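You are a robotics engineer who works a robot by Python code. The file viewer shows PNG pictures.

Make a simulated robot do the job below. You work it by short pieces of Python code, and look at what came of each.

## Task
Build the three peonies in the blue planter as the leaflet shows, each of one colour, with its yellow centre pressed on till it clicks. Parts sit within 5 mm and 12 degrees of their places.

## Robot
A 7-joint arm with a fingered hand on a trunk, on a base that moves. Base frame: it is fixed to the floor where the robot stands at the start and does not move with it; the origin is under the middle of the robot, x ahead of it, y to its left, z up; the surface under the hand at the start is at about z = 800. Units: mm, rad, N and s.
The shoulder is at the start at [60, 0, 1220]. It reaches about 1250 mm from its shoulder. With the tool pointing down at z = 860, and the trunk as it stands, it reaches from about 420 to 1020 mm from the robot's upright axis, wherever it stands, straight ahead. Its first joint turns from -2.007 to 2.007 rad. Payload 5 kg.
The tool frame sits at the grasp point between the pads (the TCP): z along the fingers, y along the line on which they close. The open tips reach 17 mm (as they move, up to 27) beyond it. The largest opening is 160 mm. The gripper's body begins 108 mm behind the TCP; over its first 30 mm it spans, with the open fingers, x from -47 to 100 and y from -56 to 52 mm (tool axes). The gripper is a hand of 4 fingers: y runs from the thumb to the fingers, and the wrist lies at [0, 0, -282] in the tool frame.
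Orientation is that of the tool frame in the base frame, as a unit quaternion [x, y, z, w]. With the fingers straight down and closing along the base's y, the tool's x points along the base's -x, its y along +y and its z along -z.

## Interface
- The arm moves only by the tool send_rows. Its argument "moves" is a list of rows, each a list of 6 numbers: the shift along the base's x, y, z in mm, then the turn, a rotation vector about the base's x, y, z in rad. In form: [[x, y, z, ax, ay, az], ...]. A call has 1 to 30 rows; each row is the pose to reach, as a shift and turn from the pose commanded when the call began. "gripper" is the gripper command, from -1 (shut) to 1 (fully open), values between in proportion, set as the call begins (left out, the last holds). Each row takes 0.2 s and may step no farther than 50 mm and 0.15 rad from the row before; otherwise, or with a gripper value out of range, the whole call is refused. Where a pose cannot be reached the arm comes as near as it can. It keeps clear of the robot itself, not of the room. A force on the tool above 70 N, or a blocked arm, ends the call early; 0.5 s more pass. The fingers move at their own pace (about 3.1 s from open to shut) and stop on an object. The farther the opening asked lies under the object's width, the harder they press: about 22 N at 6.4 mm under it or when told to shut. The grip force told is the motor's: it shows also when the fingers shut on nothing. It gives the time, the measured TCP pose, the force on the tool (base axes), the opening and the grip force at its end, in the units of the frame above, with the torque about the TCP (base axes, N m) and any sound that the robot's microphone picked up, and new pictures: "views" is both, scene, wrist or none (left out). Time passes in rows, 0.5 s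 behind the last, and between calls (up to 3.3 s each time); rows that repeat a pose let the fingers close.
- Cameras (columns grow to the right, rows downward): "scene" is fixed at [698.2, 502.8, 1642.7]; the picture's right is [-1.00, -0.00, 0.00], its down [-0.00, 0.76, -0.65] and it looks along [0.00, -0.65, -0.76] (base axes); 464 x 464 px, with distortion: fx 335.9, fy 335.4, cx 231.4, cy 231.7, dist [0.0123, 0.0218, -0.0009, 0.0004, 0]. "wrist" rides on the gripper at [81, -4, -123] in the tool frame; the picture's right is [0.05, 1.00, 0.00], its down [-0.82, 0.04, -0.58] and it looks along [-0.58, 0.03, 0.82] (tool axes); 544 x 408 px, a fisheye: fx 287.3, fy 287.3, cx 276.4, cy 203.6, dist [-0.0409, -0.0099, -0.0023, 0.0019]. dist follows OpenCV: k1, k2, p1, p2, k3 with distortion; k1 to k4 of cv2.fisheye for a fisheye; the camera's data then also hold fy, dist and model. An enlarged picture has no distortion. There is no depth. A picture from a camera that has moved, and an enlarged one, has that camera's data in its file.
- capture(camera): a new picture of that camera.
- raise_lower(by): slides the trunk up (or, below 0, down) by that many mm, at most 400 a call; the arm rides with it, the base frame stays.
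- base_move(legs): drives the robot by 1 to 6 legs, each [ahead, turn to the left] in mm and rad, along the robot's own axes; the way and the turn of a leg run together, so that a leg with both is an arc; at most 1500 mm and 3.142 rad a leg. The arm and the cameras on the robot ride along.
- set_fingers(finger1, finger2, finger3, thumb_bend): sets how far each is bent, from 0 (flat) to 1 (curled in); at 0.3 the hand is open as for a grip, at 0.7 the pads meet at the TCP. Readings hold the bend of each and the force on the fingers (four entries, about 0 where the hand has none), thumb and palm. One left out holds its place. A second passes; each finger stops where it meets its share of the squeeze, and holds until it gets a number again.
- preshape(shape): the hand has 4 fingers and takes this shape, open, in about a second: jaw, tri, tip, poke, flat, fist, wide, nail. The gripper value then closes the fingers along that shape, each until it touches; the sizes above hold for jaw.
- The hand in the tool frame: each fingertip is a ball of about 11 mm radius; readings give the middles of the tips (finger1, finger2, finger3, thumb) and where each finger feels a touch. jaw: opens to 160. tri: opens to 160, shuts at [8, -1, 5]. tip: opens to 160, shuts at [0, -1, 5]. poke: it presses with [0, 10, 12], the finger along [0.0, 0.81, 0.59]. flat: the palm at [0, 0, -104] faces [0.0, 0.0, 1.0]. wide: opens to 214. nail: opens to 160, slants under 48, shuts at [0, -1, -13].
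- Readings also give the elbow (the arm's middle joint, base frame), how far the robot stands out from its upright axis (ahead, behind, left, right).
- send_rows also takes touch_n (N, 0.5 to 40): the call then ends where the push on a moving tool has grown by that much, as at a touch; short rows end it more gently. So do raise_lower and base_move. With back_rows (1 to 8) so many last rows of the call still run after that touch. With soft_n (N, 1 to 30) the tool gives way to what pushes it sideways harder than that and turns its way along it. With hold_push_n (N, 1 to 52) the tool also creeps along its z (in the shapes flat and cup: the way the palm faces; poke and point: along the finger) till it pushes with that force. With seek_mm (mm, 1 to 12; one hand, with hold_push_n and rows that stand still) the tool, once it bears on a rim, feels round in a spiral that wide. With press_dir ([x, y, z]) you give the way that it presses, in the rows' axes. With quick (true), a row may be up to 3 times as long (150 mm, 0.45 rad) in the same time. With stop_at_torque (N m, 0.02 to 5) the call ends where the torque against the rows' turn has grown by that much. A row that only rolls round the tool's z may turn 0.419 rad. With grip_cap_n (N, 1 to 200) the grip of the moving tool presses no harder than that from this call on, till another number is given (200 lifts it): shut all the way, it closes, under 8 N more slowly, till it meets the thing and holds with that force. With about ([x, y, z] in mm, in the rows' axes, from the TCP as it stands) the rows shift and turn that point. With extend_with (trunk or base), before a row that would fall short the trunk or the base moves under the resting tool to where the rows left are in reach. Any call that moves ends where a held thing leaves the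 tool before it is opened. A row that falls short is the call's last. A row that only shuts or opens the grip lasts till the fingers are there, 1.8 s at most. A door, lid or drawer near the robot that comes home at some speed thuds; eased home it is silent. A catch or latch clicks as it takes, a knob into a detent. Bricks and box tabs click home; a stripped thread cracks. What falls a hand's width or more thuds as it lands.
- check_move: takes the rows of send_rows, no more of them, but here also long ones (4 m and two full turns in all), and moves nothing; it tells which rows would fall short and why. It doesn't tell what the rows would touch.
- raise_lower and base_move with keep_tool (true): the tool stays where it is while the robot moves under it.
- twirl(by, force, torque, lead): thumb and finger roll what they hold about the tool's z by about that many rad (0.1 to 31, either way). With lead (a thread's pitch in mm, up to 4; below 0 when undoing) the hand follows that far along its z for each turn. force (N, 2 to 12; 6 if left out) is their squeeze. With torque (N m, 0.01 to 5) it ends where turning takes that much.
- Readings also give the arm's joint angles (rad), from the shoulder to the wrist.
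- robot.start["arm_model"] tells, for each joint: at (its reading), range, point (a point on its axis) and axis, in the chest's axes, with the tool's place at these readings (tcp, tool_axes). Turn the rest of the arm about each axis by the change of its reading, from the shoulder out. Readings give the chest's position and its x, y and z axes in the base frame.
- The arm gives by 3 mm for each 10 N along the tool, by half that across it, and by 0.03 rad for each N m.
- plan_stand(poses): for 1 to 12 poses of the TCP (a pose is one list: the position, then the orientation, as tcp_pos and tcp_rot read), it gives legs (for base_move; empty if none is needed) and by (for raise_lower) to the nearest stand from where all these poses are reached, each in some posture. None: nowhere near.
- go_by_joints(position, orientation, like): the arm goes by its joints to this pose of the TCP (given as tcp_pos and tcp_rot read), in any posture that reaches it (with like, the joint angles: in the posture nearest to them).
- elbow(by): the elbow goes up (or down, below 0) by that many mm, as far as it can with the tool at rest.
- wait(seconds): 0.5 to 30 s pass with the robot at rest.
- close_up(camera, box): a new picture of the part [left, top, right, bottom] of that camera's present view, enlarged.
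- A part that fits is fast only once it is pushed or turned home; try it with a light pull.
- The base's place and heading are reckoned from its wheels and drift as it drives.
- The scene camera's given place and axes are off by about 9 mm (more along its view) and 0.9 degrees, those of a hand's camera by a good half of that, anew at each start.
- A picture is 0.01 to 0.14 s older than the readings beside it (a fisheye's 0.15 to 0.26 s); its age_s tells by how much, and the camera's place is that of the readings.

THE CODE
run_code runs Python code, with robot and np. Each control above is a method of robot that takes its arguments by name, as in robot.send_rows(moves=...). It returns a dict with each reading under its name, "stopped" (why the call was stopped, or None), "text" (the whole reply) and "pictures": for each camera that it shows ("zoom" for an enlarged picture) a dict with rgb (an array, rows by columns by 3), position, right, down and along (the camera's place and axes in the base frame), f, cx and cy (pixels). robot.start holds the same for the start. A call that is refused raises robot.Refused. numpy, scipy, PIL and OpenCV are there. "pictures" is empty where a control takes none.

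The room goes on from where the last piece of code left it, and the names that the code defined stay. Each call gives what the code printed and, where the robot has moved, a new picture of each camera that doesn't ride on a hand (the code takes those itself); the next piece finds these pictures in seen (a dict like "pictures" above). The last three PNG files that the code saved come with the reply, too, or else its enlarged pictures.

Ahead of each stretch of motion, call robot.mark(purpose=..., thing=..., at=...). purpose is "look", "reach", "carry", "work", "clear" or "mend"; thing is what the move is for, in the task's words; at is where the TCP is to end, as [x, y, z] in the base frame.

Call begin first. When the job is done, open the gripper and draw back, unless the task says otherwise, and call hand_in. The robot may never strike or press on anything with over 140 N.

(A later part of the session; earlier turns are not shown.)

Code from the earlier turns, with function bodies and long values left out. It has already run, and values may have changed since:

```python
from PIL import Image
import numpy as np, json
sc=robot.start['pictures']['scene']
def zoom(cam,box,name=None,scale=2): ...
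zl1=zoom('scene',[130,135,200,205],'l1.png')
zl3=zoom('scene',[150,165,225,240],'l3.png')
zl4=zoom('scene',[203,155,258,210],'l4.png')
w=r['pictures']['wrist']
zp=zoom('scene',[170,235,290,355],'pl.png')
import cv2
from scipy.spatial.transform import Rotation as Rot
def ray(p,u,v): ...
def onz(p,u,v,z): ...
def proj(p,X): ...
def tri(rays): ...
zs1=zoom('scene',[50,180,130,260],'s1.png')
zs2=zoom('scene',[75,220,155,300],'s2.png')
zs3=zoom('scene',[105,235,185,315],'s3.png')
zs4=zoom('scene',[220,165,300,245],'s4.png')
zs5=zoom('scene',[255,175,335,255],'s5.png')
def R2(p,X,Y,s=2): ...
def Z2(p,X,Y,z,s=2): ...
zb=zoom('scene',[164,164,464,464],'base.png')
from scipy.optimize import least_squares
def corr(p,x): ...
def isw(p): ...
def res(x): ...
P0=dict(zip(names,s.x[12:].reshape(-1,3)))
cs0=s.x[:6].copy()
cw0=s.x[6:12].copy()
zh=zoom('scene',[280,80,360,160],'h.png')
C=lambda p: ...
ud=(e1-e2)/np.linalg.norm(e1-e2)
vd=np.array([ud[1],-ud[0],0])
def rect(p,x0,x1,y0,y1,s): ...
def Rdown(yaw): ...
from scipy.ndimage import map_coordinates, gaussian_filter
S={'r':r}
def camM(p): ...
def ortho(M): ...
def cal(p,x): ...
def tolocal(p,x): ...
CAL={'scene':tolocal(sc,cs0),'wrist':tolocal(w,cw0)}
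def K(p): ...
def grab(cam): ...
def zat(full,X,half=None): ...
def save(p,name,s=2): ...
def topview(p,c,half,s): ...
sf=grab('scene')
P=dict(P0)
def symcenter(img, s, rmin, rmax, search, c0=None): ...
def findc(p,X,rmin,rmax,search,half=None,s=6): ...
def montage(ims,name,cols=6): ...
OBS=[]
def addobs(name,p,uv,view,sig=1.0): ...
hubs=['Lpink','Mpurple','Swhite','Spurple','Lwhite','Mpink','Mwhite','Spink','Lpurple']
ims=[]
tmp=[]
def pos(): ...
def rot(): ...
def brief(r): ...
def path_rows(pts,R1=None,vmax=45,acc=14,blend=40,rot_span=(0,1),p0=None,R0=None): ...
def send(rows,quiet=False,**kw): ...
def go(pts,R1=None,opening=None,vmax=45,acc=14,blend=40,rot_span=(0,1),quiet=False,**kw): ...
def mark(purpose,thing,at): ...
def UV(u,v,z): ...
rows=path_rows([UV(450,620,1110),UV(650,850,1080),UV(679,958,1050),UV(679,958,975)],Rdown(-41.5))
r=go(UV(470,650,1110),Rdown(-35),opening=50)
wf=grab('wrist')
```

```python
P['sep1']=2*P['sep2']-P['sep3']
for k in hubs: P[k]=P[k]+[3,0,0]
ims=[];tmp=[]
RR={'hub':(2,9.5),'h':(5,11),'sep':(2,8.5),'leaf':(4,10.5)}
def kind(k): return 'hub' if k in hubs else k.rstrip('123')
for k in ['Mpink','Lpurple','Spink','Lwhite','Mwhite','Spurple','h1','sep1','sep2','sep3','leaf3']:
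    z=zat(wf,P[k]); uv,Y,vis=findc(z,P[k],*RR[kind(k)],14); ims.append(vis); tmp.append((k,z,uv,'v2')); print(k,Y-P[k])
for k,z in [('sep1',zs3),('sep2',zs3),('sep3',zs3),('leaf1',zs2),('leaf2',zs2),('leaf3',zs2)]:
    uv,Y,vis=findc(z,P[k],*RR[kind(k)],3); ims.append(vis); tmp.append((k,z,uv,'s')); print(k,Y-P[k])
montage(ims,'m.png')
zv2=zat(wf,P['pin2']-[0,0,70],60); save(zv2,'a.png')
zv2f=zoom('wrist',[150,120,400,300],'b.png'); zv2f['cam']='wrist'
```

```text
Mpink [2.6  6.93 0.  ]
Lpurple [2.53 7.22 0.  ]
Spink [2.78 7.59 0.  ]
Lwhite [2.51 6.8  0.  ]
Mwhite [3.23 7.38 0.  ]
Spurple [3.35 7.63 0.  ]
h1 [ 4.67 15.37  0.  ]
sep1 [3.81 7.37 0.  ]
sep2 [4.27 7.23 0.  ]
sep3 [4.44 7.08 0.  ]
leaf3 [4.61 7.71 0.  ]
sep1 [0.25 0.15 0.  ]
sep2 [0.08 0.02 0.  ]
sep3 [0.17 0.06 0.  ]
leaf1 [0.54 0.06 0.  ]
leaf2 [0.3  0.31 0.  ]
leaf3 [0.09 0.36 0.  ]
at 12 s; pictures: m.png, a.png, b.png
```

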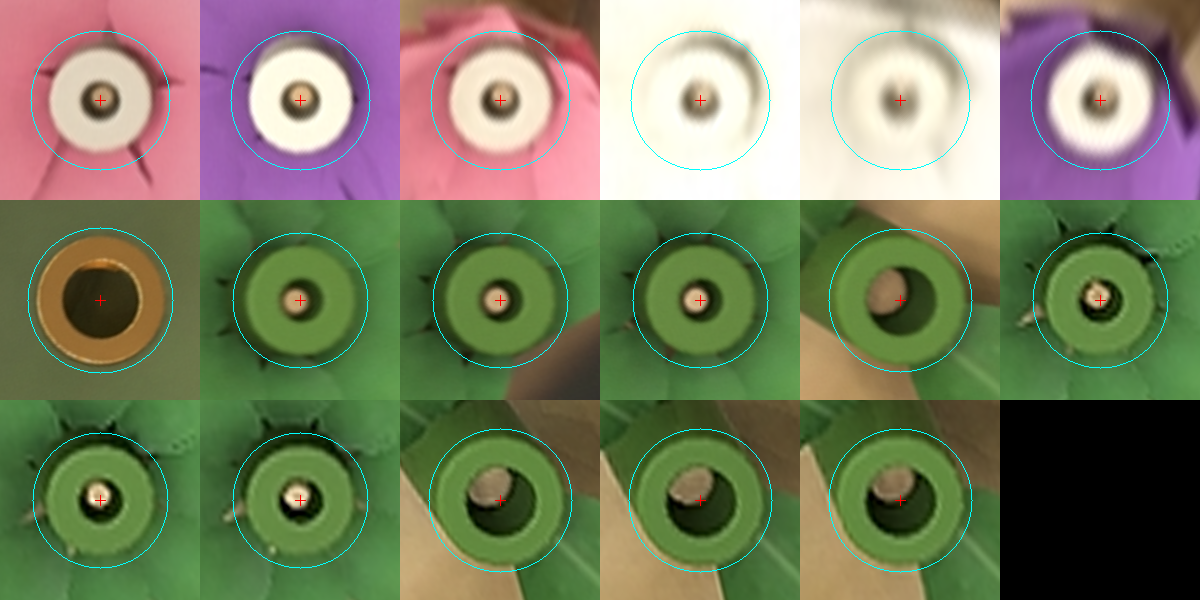

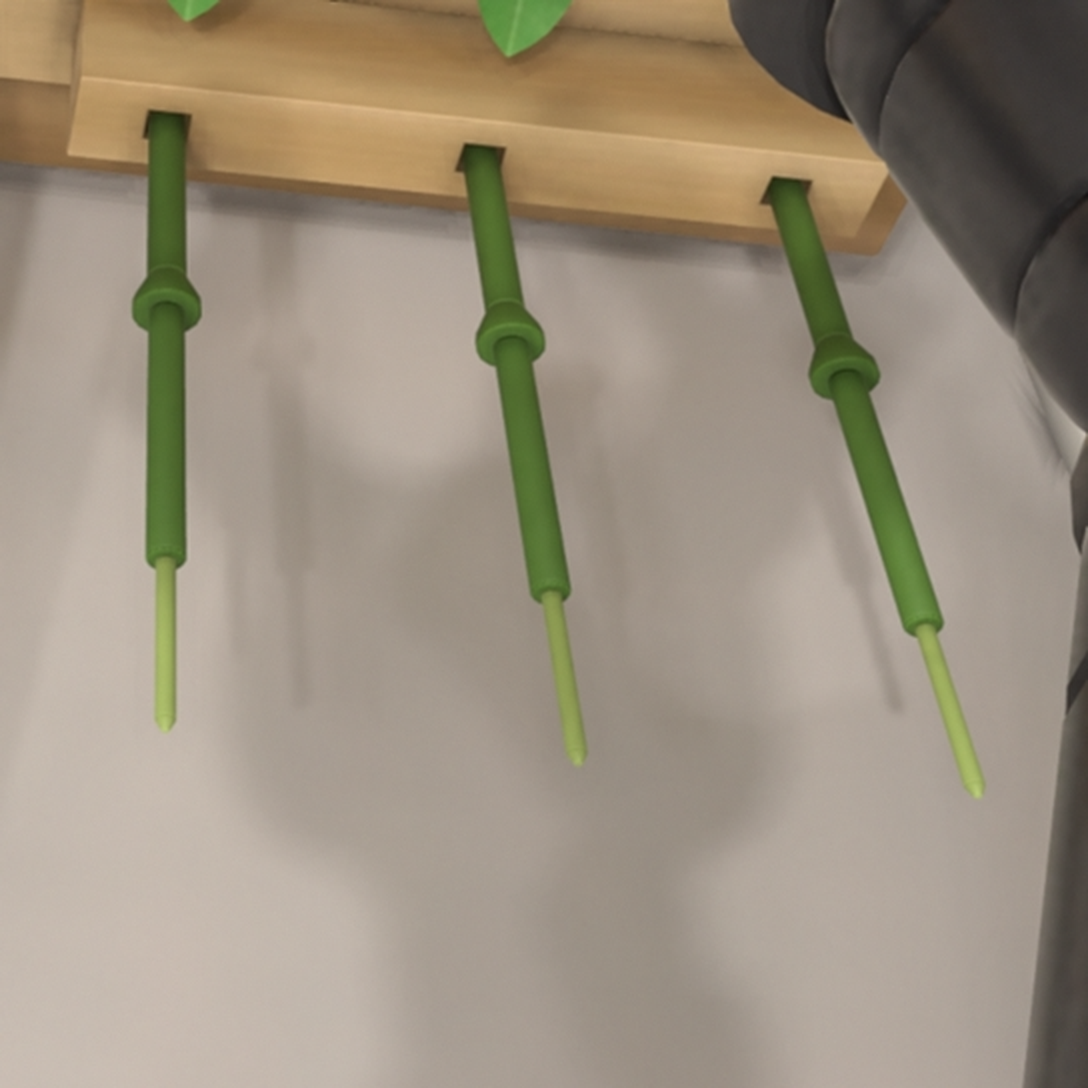

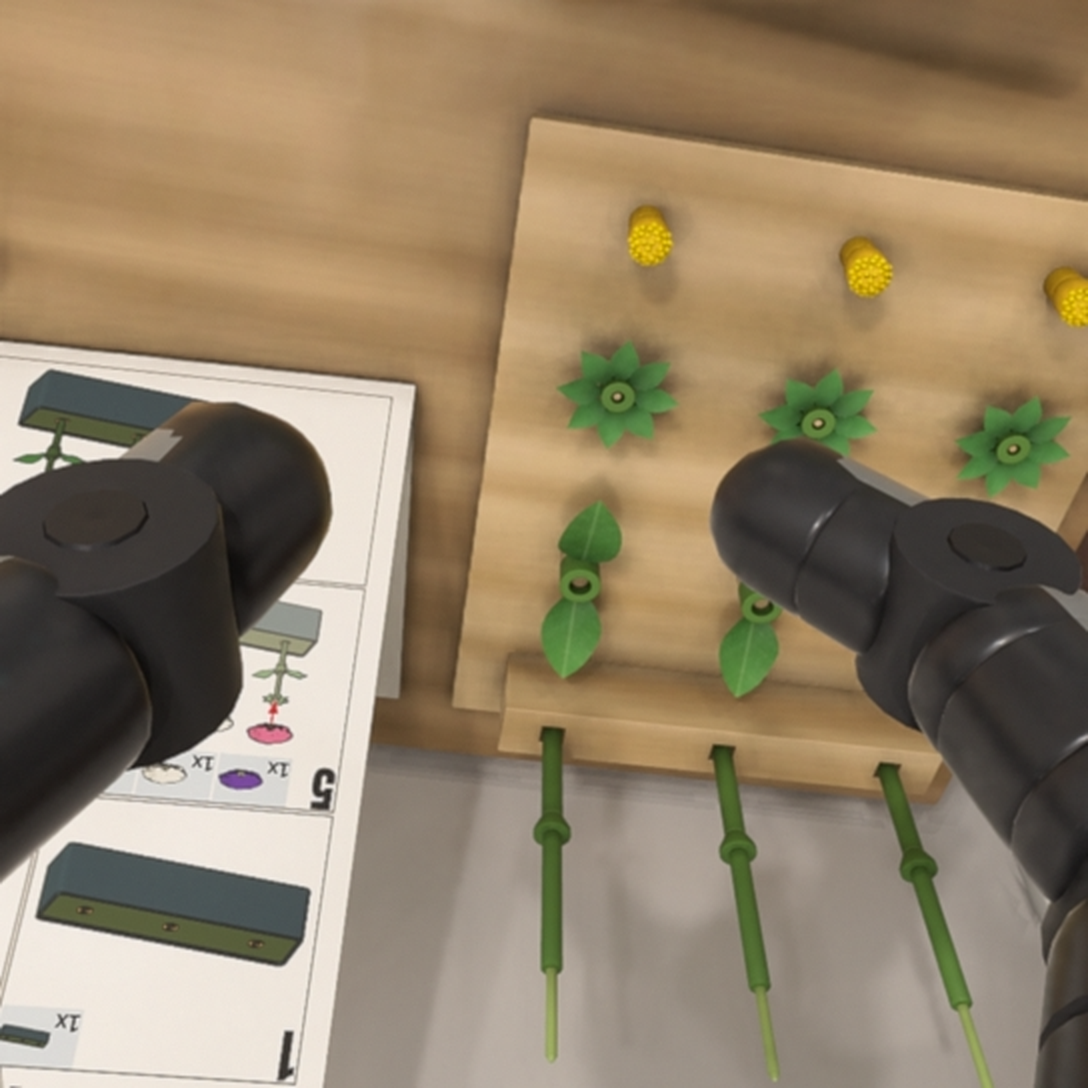

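```python
for k,z,uv,v in tmp: addobs(k,z,uv,v,2.0 if (v=='v2' and k in('Mwhite','Spurple','Lwhite')) else 1.0)
def px(X,Y,s=2): return np.array([(X+.5)/s-.5,(Y+.5)/s-.5])
for k,a,b in [('pin1',(73,386),(977,796)),('pin2',(395,200),(577,764)),('pin3',(691,31),(165,729)),
              ('sh1',(133,499),(923,627)),('sh2',(444,313),(550,592)),('sh3',(730,143),(166,559)),
              ('col1',(230,675),(845,376)),('col2',(523,493),(510,341)),('col3',(793,325),(167,306)),
              ('sq1',(312,826),(787,193)),('sq2',(590,642),(482,159)),('sq3',(845,474),(167,126))]:
    addobs(k,zs1,px(*a),'s',1.5); addobs(k,zv2,px(*b),'v2',1.5)
    P[k]=tri([ray(K(zs1),*px(*a)),ray(K(zv2),*px(*b))])[0]
VD={}
def BA(verbose=True,sp=0.3,sr=0.002):
    cnt={}
    for o in OBS: cnt.setdefault(o['name'],set()).add(o['view'])
    nm=[k for k in cnt]; views=sorted({o['view'] for o in OBS if o['view']!='s'})
    groups=[g for g in [('Lpink','Lwhite','Lpurple'),('Mpink','Mwhite','Mpurple'),('Spink','Swhite','Spurple')]+[tuple(a+str(i) for i in (1,2,3)) for a in('pin','sh','col','sq','leaf','sep','h')] if all(k in nm for k in g)]
    Ms=[ortho(camM(o['p'])) for o in OBS]
    def unpack(x):
        return {'scene':x[:6],'wrist':x[6:12]},dict(zip(views,x[12:12+6*len(views)].reshape(-1,6))),dict(zip(nm,x[12+6*len(views):].reshape(-1,3)))
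    def res(x,raw=False):
        Cc,V,Pn=unpack(x); r=[]
        Rv={v:Rot.from_rotvec((Cc['wrist']+V[v])[3:]).as_matrix() for v in views}; Rv['s']=Rot.from_rotvec(Cc['scene'][3:]).as_matrix()
        for o,M in zip(OBS,Ms):
            d=Cc['scene'] if o['view']=='s' else Cc['wrist']+V[o['view']]
            c=Rv[o['view']].T@(M.T@(Pn[o['name']]-o['p']['position'])-d[:3]); p=o['p']
            r.append((np.array([p['cx']+p['f']*c[0]/c[2],p['cy']+p['f']*c[1]/c[2]])-o['uv'])/o['sig'])
        if raw: return np.array(r)
        r=list(np.ravel(r))
        r+=list(Cc['scene'][:3]/8)+list(Cc['scene'][3:]/0.012)+list(Cc['wrist'][:3]/3)+list(Cc['wrist'][3:]/0.006)
        for v in views: r+=list(V[v][:3]/sp)+list(V[v][3:]/sr)
        for g in groups:
            for a in g[1:]: r.append((Pn[a][2]-Pn[g[0]][2])/0.3)
        for k in nm: r+=list((Pn[k]-P[k])/50)
        return np.array(r)
    x0=np.concatenate([CAL['scene'],CAL['wrist']]+[VD.get(v,np.zeros(6)) for v in views]+[P[k] for k in nm])
    s=least_squares(res,x0,loss='soft_l1',f_scale=2,x_scale='jac')
    Cc,V,Pn=unpack(s.x); CAL.update(Cc); VD.update(V); P.update(Pn)
    cov=np.sqrt(np.diag(np.linalg.inv(s.jac.T@s.jac)))
    if verbose:
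        print('cost',s.cost,'n',len(OBS))
        for c,i in(('scene',0),('wrist',6)): print(c,CAL[c][:3],np.degrees(CAL[c][3:]),'+-',cov[i:i+3],np.degrees(cov[i+3:i+6]))
        for v in views: print(v,V[v][:3],np.degrees(V[v][3:]))
        rr=res(s.x,True)
        print('bad',[(o['name'],o['view'],e.round(1)) for o,e in zip(OBS,rr) if np.abs(e).max()>2])
        print({k:P[k].round(1).tolist() for k in nm})
BA()
def t2b(X,r=None):
    r=r or S['r']; return np.array(r['tcp_pos'])+Rot.from_quat(r['tcp_rot']).apply(X)
def b2t(X,r=None):
    r=r or S['r']; return Rot.from_quat(r['tcp_rot']).inv().apply(np.array(X)-np.array(r['tcp_pos']))
im=np.array(Image.open('b.png'))
for t in (1,3):
    X=t2b(S['r']['fingertips'][t]); uv=proj(K(zv2f),X)*2+.5; d=(X-K(zv2f)['position'])@K(zv2f)['along']
    cv2.circle(im,tuple(int(a) for a in uv),int(2*zv2f['f']*11/d),(255,0,0),1)
Image.fromarray(im).save('b2.png')
```

```text
cost 7.85123089941107 n 65
scene [  1.48  -0.96 -11.77] [ 1.08 -0.61 -0.69] +- [3.78 3.92 4.62] [0.18 0.19 0.19]
wrist [-0.51  0.36  0.79] [ 0.03  0.16 -0.2 ] +- [2.69 2.71 2.77] [0.25 0.15 0.2 ]
v1 [ 0.08 -0.06 -0.  ] [0.08 0.06 0.1 ]
v2 [-0.08  0.06  0.01] [-0.07 -0.04 -0.13]
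bad []
{'Lpink': [428.1, -330.6, 837.5], 'Mpurple': [486.5, -263.9, 837.6], 'Swhite': [545.0, -197.1, 837.6], 'Spurple': [502.9, -396.1, 837.6], 'Lwhite': [561.5, -329.5, 837.5], 'Mpink': [619.9, -262.7, 837.6], 'Mwhite': [578.0, -461.5, 837.6], 'Spink': [636.3, -394.9, 837.6], 'Lpurple': [694.9, -328.3, 837.5], 'h1': [785.8, 79.4, 876.5], 'h2': [704.7, -1.4, 876.5], 'h3': [623.5, -82.3, 876.5], 'sep1': [1039.6, -1.8, 837.7], 'sep2': [985.1, -66.1, 837.7], 'sep3': [930.5, -130.4, 837.7], 'leaf3': [1002.0, -191.4, 845.1], 'leaf1': [1111.3, -62.5, 845.1], 'leaf2': [1056.6, -126.8, 845.1], 'pin1': [1175.7, -117.7, 1017.7], 'pin2': [1121.3, -182.2, 1017.7], 'pin3': [1066.5, -246.2, 1017.7], 'sh1': [1175.9, -117.6, 980.6], 'sh2': [1121.1, -181.9, 980.6], 'sh3': [1066.5, -246.2, 980.6], 'col1': [1176.1, -117.8, 915.4], 'col2': [1121.0, -181.8, 915.4], 'col3': [1066.0, -245.8, 915.4], 'sq1': [1175.3, -117.1, 857.1], 'sq2': [1120.5, -181.4, 857.1], 'sq3': [1066.0, -246.0, 857.1]}
at 12 s; pictures: b2.png
```

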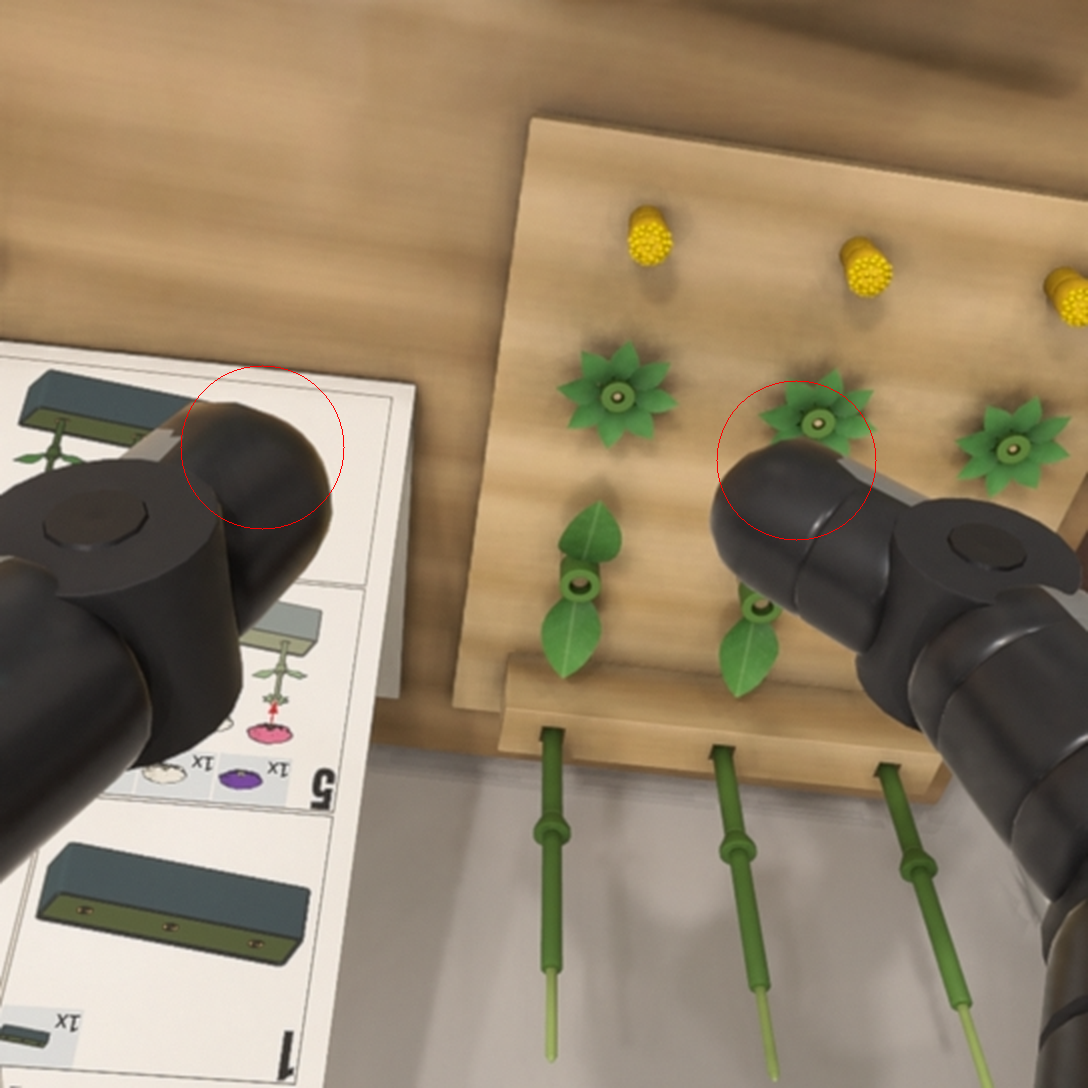

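```python
def overlay(z,name,pts=(),tips=True,s=2):
    im=np.array(Image.fromarray(z['rgb']).resize((int(z['rgb'].shape[1]*s),int(z['rgb'].shape[0]*s)),Image.LANCZOS)); k=K(z)
    if tips:
        for t in range(4):
            X=t2b(S['r']['fingertips'][t]); uv=(proj(k,X)+.5)*s-.5; d=(X-k['position'])@k['along']
            cv2.circle(im,tuple(int(round(a)) for a in uv),int(s*z['f']*11/d),(255,0,0),1)
    for X in pts:
        uv=(proj(k,X)+.5)*s-.5; cv2.drawMarker(im,tuple(int(round(a)) for a in uv),(0,255,255),cv2.MARKER_CROSS,12,1)
    Image.fromarray(im).save(name)
sf=grab('scene')
zh2=zat(sf,t2b([0,50,-20]),42); overlay(zh2,'a.png')
zh['cam']='scene'
r_=S['r']; S['r']=robot.start
im=np.array(Image.open('h.png'))
T=Rot.from_quat(robot.start['tcp_rot']).as_matrix(); tips=np.array(robot.start['tcp_pos'])+np.array(robot.start['fingertips'])@T.T
S['r']=r_
zw_=zoom('wrist',[300,160,400,260],None); zw_['cam']='wrist'; overlay(zw_,'b.png')
zw_=zoom('wrist',[135,150,235,250],None); zw_['cam']='wrist'; overlay(zw_,'c.png')
```

```text
at 12 s; pictures: a.png, b.png, c.png
```

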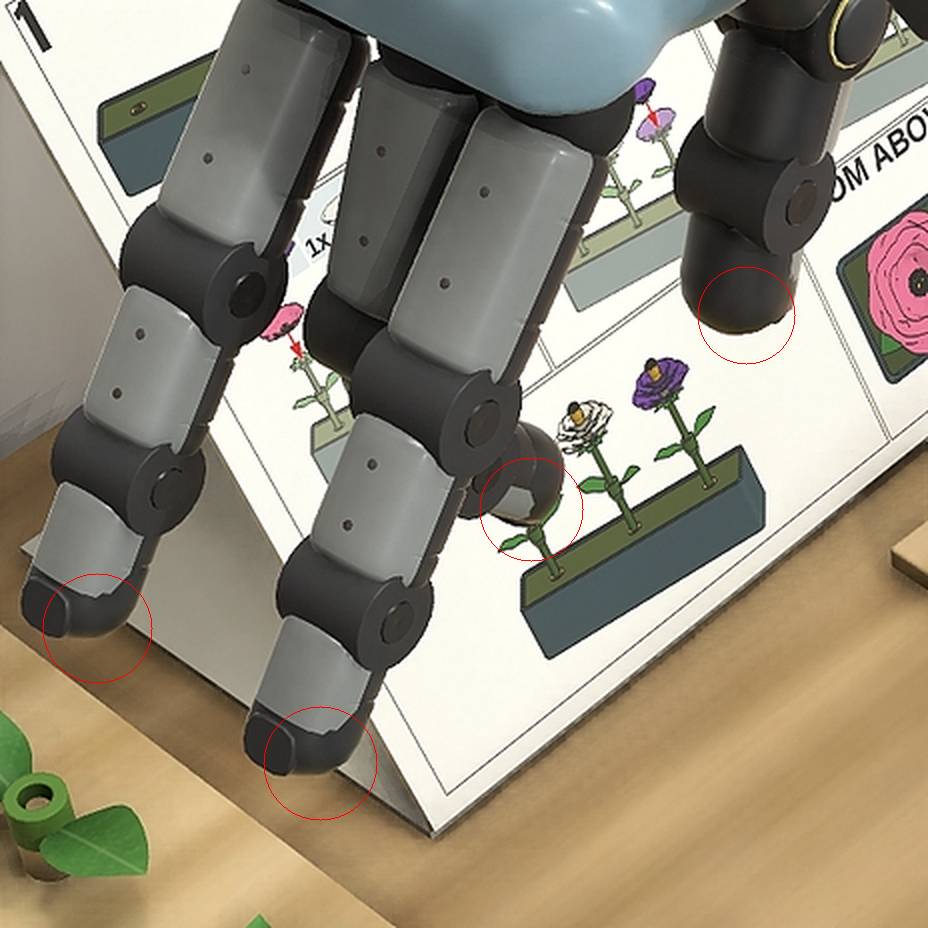

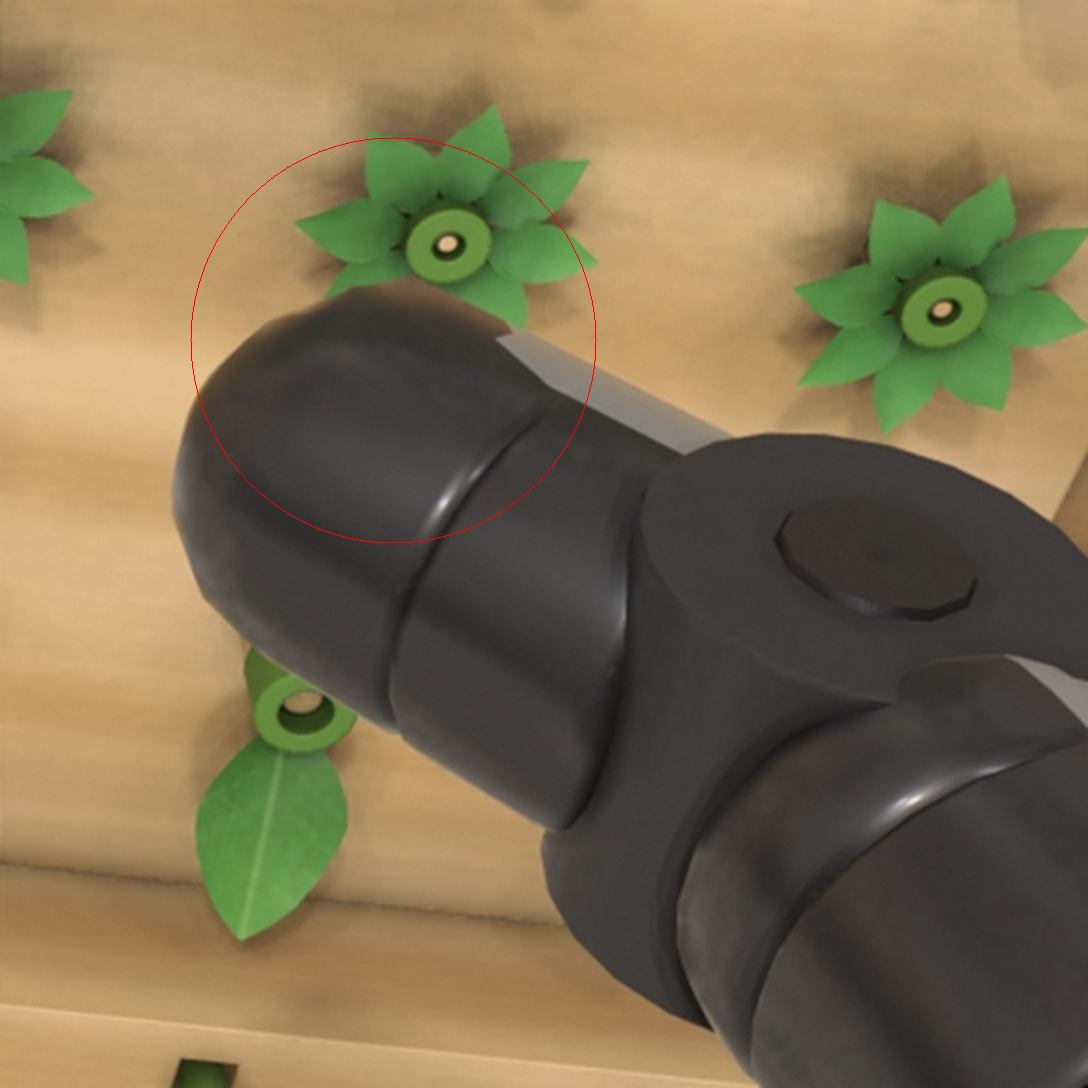

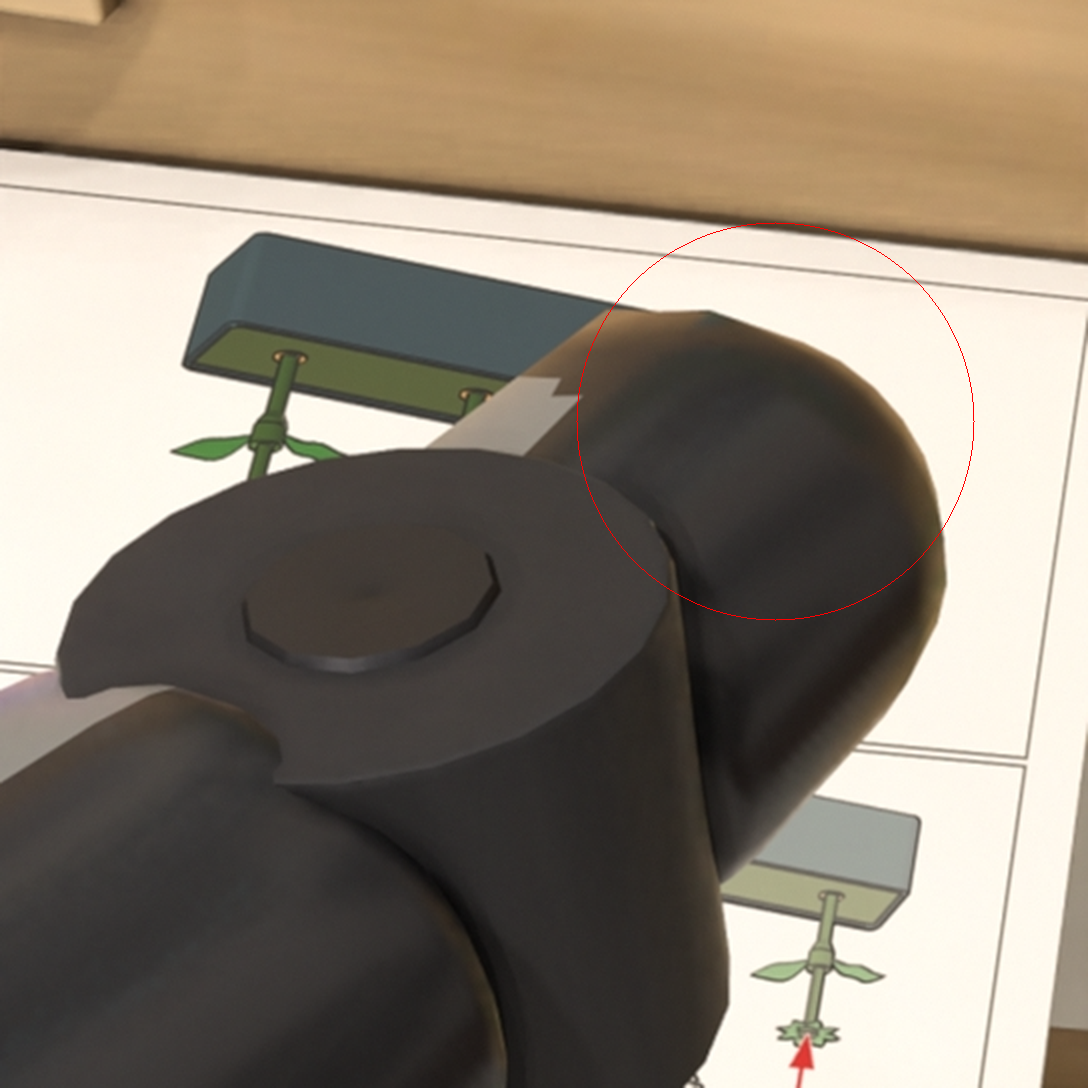

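```python
zb_=zoom('wrist',[300,160,400,260],None); zb_['cam']='wrist'
FIX=[]
def addfix(z,uv,X,sig): FIX.append(dict(p={k:v for k,v in z.items() if k!='rgb'},uv=np.array(uv),X=np.array(X),sig=sig))
ft=S['r']['fingertips']
addfix(zb_,px(378,485),t2b(ft[1]),8); addfix(zw_,px(712,548),t2b(ft[3]),10)
for t,a in [(3,(738,276)),(1,(513,473)),(0,(305,720)),(2,(80,584))]: addfix(zh2,px(*a),t2b(ft[t]),4)
def BA(verbose=True,sp=0.3,sr=0.002,show=None):
    nm=list(dict.fromkeys(o['name'] for o in OBS)); views=sorted({o['view'] for o in OBS if o['view']!='s'})
    groups=[g for g in [('Lpink','Lwhite','Lpurple'),('Mpink','Mwhite','Mpurple'),('Spink','Swhite','Spurple')]+[tuple(a+str(i) for i in (1,2,3)) for a in('pin','sh','col','sq','leaf','sep','h','cen')] if all(k in nm for k in g)]
    A=OBS+FIX
    Ms=np.array([ortho(camM(o['p'])) for o in A]); Cp=np.array([o['p']['position'] for o in A]); F=np.array([o['p']['f'] for o in A]); Cc_=np.array([[o['p']['cx'],o['p']['cy']] for o in A])
    UVs=np.array([o['uv'] for o in A]); SG=np.array([o['sig'] for o in A]); isw_=np.array([o['p']['cam']=='wrist' for o in A])
    vi=np.array([views.index(o['view']) if o.get('view','s')!='s' else len(views) for o in A]); ni=np.array([nm.index(o['name']) for o in OBS]); XF=np.array([o['X'] for o in FIX])
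    P00=np.array([P[k] for k in nm]); nv=len(views)
    gi=np.array([(nm.index(a),nm.index(g[0])) for g in groups for a in g[1:]])
    def res(x,raw=False):
        V=np.vstack([x[12:12+6*nv].reshape(-1,6),np.zeros(6)]); Pn=x[12+6*nv:].reshape(-1,3)
        d=np.where(isw_[:,None],x[6:12],x[:6])+V[vi]
        X=np.vstack([Pn[ni],XF])
        c=Rot.from_rotvec(d[:,3:]).inv().apply(np.einsum('nij,ni->nj',Ms,X-Cp)-d[:,:3])
        r=(Cc_+F[:,None]*c[:,:2]/c[:,2:]-UVs)/SG[:,None]
        if raw: return r
        return np.concatenate([r.ravel(),x[:3]/10,x[3:6]/0.014,x[6:9]/4,x[9:12]/0.007,(V[:-1,:3]/sp).ravel(),(V[:-1,3:]/sr).ravel(),(Pn[gi[:,0],2]-Pn[gi[:,1],2])/0.3,((Pn-P00)/50).ravel()])
    x0=np.concatenate([CAL['scene'],CAL['wrist']]+[VD.get(v,np.zeros(6)) for v in views]+[P00.ravel()])
    s=least_squares(res,x0,loss='soft_l1',f_scale=2,x_scale='jac'); x=s.x
    CAL.update({'scene':x[:6],'wrist':x[6:12]}); VD.update(zip(views,x[12:12+6*nv].reshape(-1,6))); P.update(zip(nm,x[12+6*nv:].reshape(-1,3)))
    cov=np.sqrt(np.diag(np.linalg.inv(s.jac.T@s.jac)))
    if verbose:
        print('cost',s.cost,'n',len(OBS))
        for c,i in(('scene',0),('wrist',6)): print(c,CAL[c][:3],np.degrees(CAL[c][3:]),'+-',cov[i:i+3],np.degrees(cov[i+3:i+6]))
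        for v in views: print(v,VD[v][:3],np.degrees(VD[v][3:]))
        rr=res(x,True)
        print('bad',[(o['name'],o['view'],e.round(1)) for o,e in zip(OBS,rr) if np.abs(e).max()>2],'fix',rr[len(OBS):].round(1).tolist())
        print({k:P[k].round(1).tolist() for k in (show or nm)})
BA()
```

```text
cost 8.805623478845195 n 65
scene [  4.56   6.44 -10.54] [ 1.04 -0.63 -0.78] +- [3.01 2.63 3.82] [0.18 0.2  0.18]
wrist [ 1.12 -6.82  4.41] [ 0.12  0.22 -0.26] +- [0.75 0.96 1.83] [0.25 0.15 0.19]
v1 [ 0.06 -0.04  0.01] [0.06 0.05 0.1 ]
v2 [-0.08  0.04 -0.01] [-0.06 -0.04 -0.11]
bad [] fix [[-0.2, -0.5], [0.6, 0.3], [-0.5, 0.3], [0.6, -0.4], [0.0, 0.1], [0.2, 0.2]]
{'Lpink': [424.9, -327.8, 829.3], 'Mpurple': [483.4, -260.8, 829.4], 'Swhite': [541.9, -193.8, 829.4], 'Spurple': [500.1, -393.3, 829.4], 'Lwhite': [558.7, -326.4, 829.3], 'Mpink': [617.1, -259.4, 829.4], 'Mwhite': [575.4, -458.6, 829.4], 'Spink': [633.8, -391.8, 829.4], 'Lpurple': [692.3, -325.0, 829.2], 'h1': [783.0, 83.7, 868.4], 'h2': [701.8, 2.6, 868.5], 'h3': [620.5, -78.6, 868.4], 'sep1': [1037.6, 2.6, 829.1], 'sep2': [983.0, -61.9, 829.1], 'sep3': [928.3, -126.5, 829.1], 'leaf3': [1000.1, -187.6, 836.3], 'leaf1': [1109.6, -58.2, 836.3], 'leaf2': [1054.8, -122.8, 836.3], 'pin1': [1174.4, -113.6, 1009.3], 'pin2': [1120.0, -178.4, 1009.3], 'pin3': [1065.1, -242.6, 1009.3], 'sh1': [1174.6, -113.5, 972.0], 'sh2': [1119.8, -178.0, 972.0], 'sh3': [1065.1, -242.6, 972.1], 'col1': [1174.7, -113.6, 906.6], 'col2': [1119.6, -177.9, 906.6], 'col3': [1064.5, -242.1, 906.6], 'sq1': [1173.9, -112.9, 848.2], 'sq2': [1119.0, -177.5, 848.2], 'sq3': [1064.5, -242.3, 848.2]}
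at 12 s; pictures: 074_zoom.png
```

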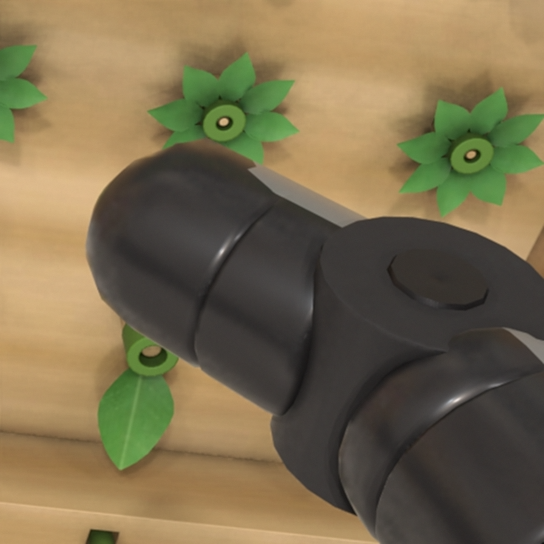

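```python
d=P['sq1']-P['sq3']; print('board1 dir',np.degrees(np.arctan2(d[1],d[0])))
d=P['Swhite']-P['Lpink']; print('board2 dir',np.degrees(np.arctan2(d[1],d[0])))
d=P['h1']-P['h3']; print('planter dir',np.degrees(np.arctan2(d[1],d[0])))
ud=np.array([np.cos(np.radians(49.3)),np.sin(np.radians(49.3)),0]); vd=np.array([ud[1],-ud[0],0])
def uv_(X): return np.array([X@ud,X@vd,X[2]])
for k in ['sq1','sq2','sq3','h1','h3','leaf1','sep1']: print(k,uv_(P[k]))
print('table back',uv_(Z2(K(zs1),20,925,800)),uv_(Z2(K(zs1),927,350,800)),uv_(Z2(K(zv2),100,168,800)))
X,e=tri([R2(K(zl1),0,279),ray(K(wf),441/2,716/2)]); print('leaflet TL',uv_(X),e)
X,e=tri([R2(K(zl3),327,920),R2(K(zv2f),415,385)]); print('leaflet BL',uv_(X),e)
zq=zoom('scene',[0,240,180,420],'a.png'); zq['cam']='scene'
zq2=zat(sf,t2b([20,0,-110]),70); save(zq2,'b.png')
```

```text
board1 dir 49.76167523890023
board2 dir 48.87922105711253
planter dir 44.95394326238603
sq1 [679.94 963.61 848.16]
sq2 [595.16 964.07 848.18]
sq3 [510.47 964.98 848.16]
h1 [574.06 539.06 868.44]
h3 [345.07 521.66 868.42]
leaf1 [679.46 879.2  836.3 ]
sep1 [678.61 784.95 829.11]
table back [ 741.77 1037.97  800.  ] [ 441.61 1036.87  800.  ] [ 501.05 1035.41  800.  ]
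leaflet TL [ 429.97  957.63 1063.36] [0.6692940528607925, 0.6692940528607174]
leaflet BL [426.31 806.15 805.59] [0.14752319281414764, 0.14752319281420853]
at 12 s; pictures: a.png, b.png
```

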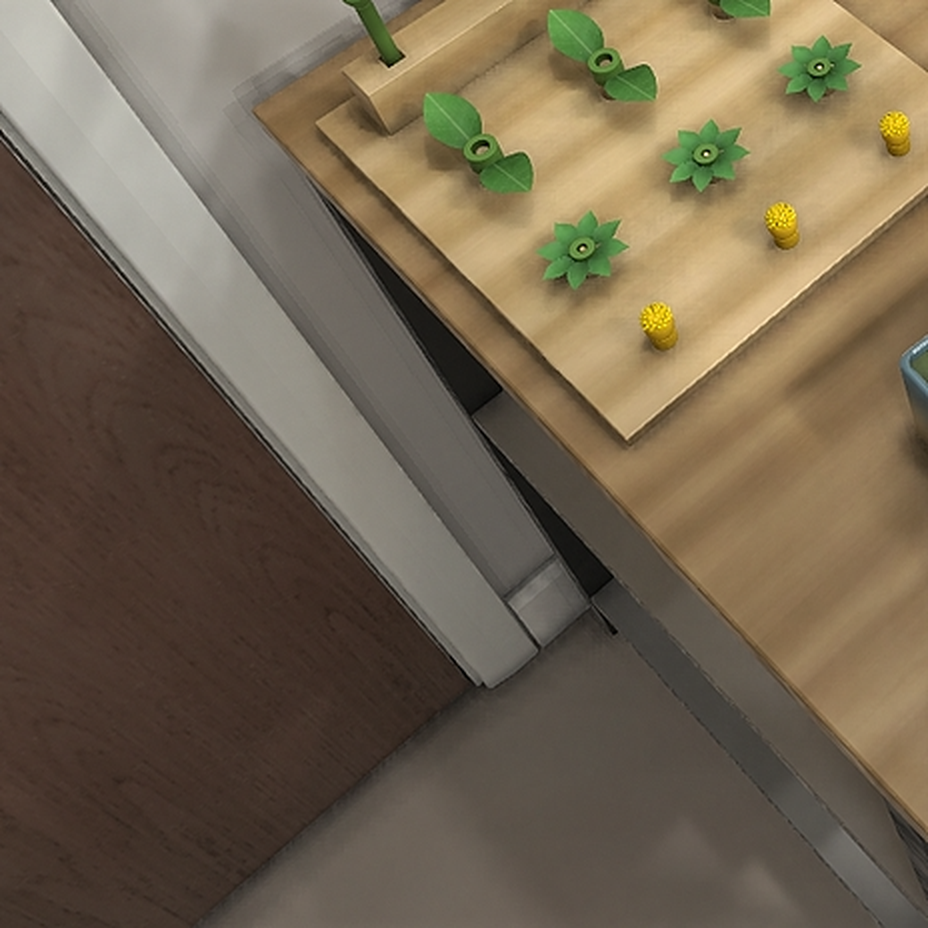

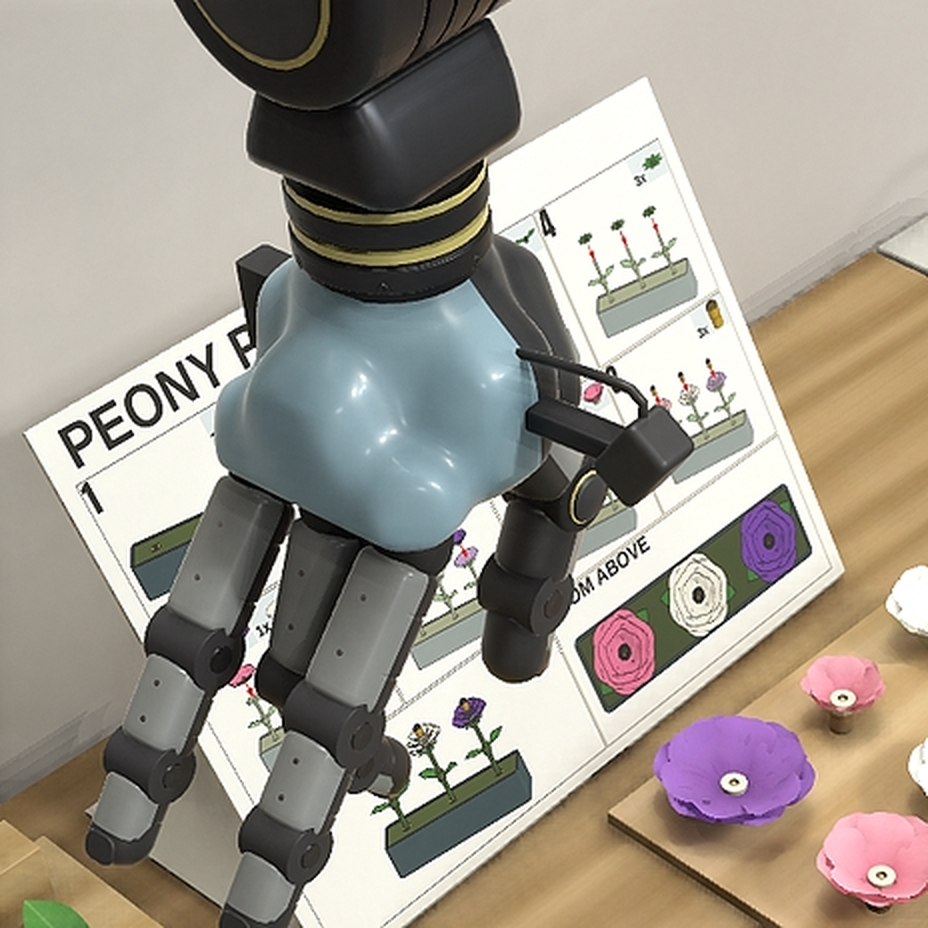

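```python
print('wall',uv_(Z2(K(zq),565,628,0)),uv_(Z2(K(zq),300,820,0)))
YS=-6
tgt=P['pin1']+[0,0,40]-15*vd
r=go([tgt+[0,0,45]-60*vd,tgt],Rdown(YS),opening=36,blend=70)
print(r['joint angles'],r['elbow'])
wf=grab('wrist'); save(wf,'w.png')
z3=zat(wf,P['sh1'],70); overlay(z3,'a.png',[P[k] for k in('pin1','sh1','col1','sq1')])
```

```text
wall [ 770.14 1046.94    0.  ] [1024.47 1077.64    0.  ]
clock:14.8 | tcp_pos:[1164.4, -103.7, 1049.8] | tcp_rot:[0.052, 0.999, 0.004, -0.001] | contact_force:[0.0, 0.1, -0.5] | wrist_torque:[0.01, -0.02, -0.01] | gripper_width:36.7 | gripper_force:0.1 | finger forces:[0.0, 0.0, 0.1, 0.1, 0.0, 0.1] | fingertips:[[30.2, 124.9, -15.1], [0.9, 28.3, 6.0], [-30.1, 125.0, -15.0], [0.3, -30.4, 3.5]]
   >> None ["joints allow a turn about the tool's z of: [5.236, -1.396]"]
[0.236, 0.927, 0.522, 1.164, -0.445, 1.148, -1.7] [725.0, 19.3, 1490.6]
at 15 s; pictures: scene, w.png, a.png
```

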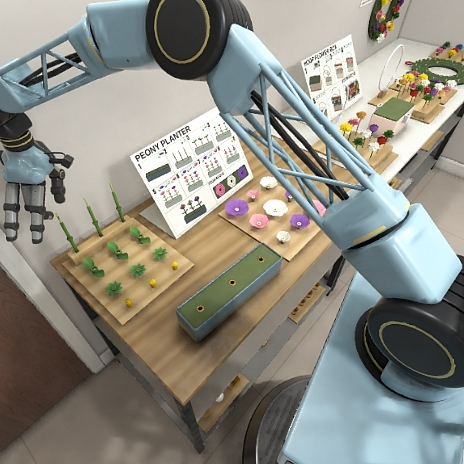

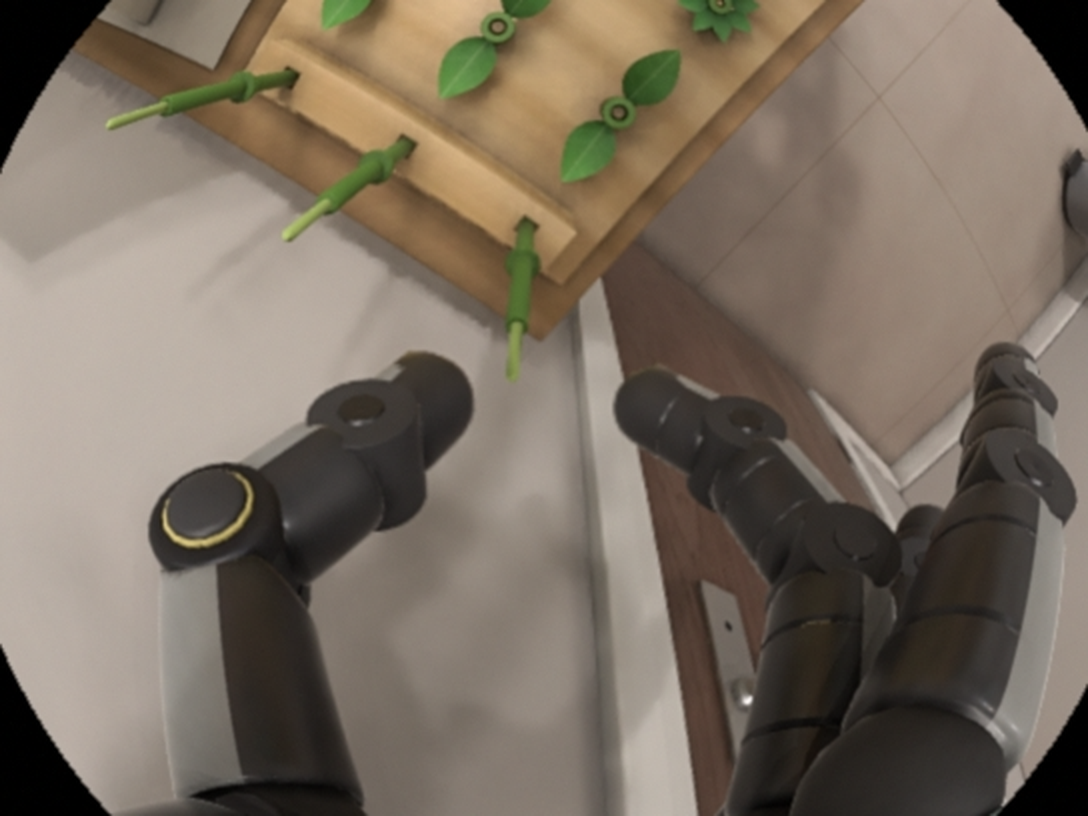

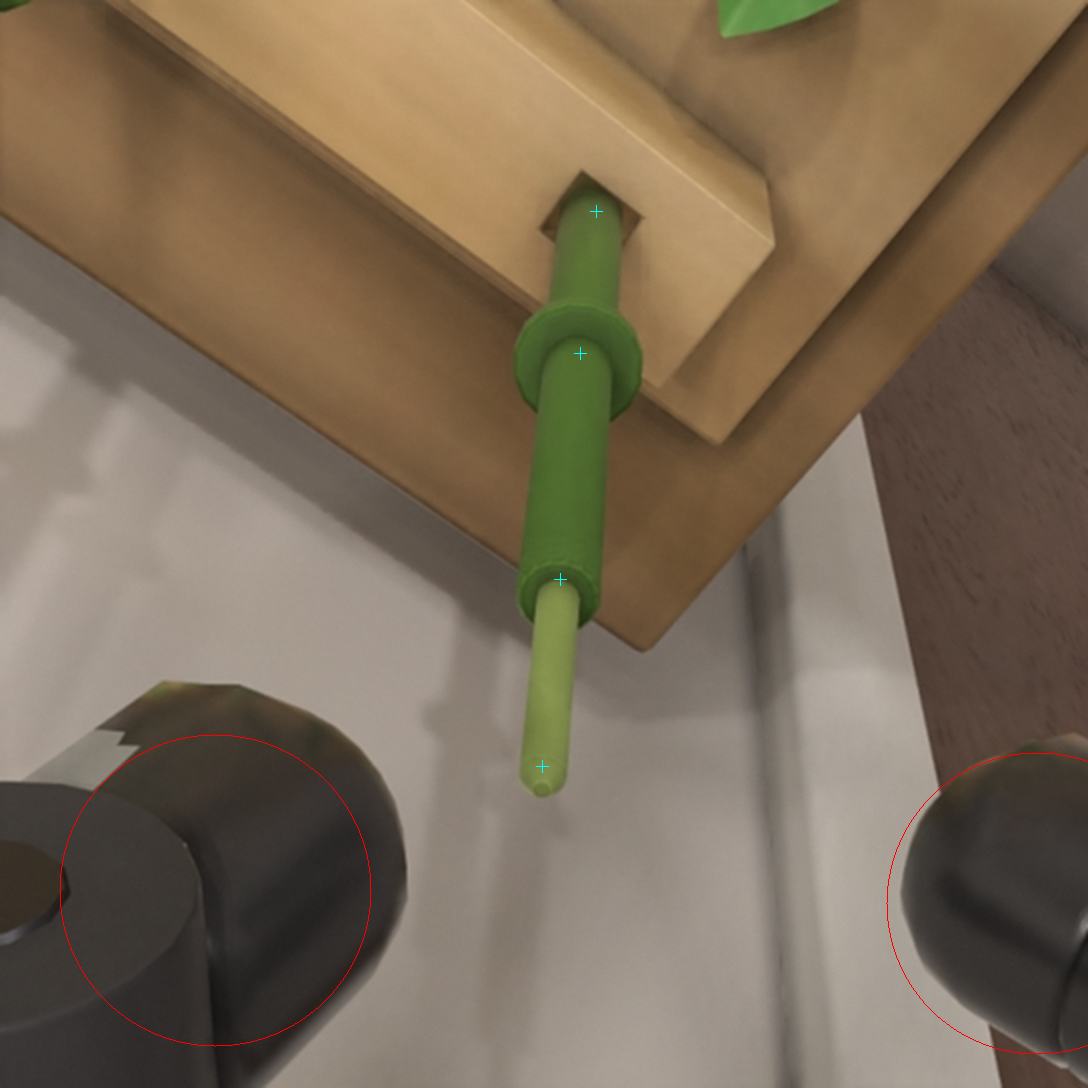

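```python
for k,a in [('pin1',(542,788)),('sh1',(559,594)),('col1',(578,363)),('sq1',(591,223))]: addobs(k,z3,px(*a),'v3',1.5)
ims=[]
for k in ['leaf1','leaf2']:
    z=zat(wf,P[k]); uv,Y,vis=findc(z,P[k],*RR[kind(k)],4); ims.append(vis); addobs(k,z,uv,'v3'); print(k,Y-P[k])
montage(ims,'m.png',2)
z4=zat(wf,P['sh2']); overlay(z4,'a.png',[P[k] for k in('pin2','sh2','col2','sq2')],tips=False)
z5=zat(wf,P['sh3']+[0,0,-15],52); overlay(z5,'b.png',[P[k] for k in('pin3','sh3','col3','sq3')],tips=False)
```

```text
leaf1 [ 1.45 -0.92  0.  ]
leaf2 [ 1.46 -1.17  0.  ]
at 15 s; pictures: m.png, a.png, b.png
```

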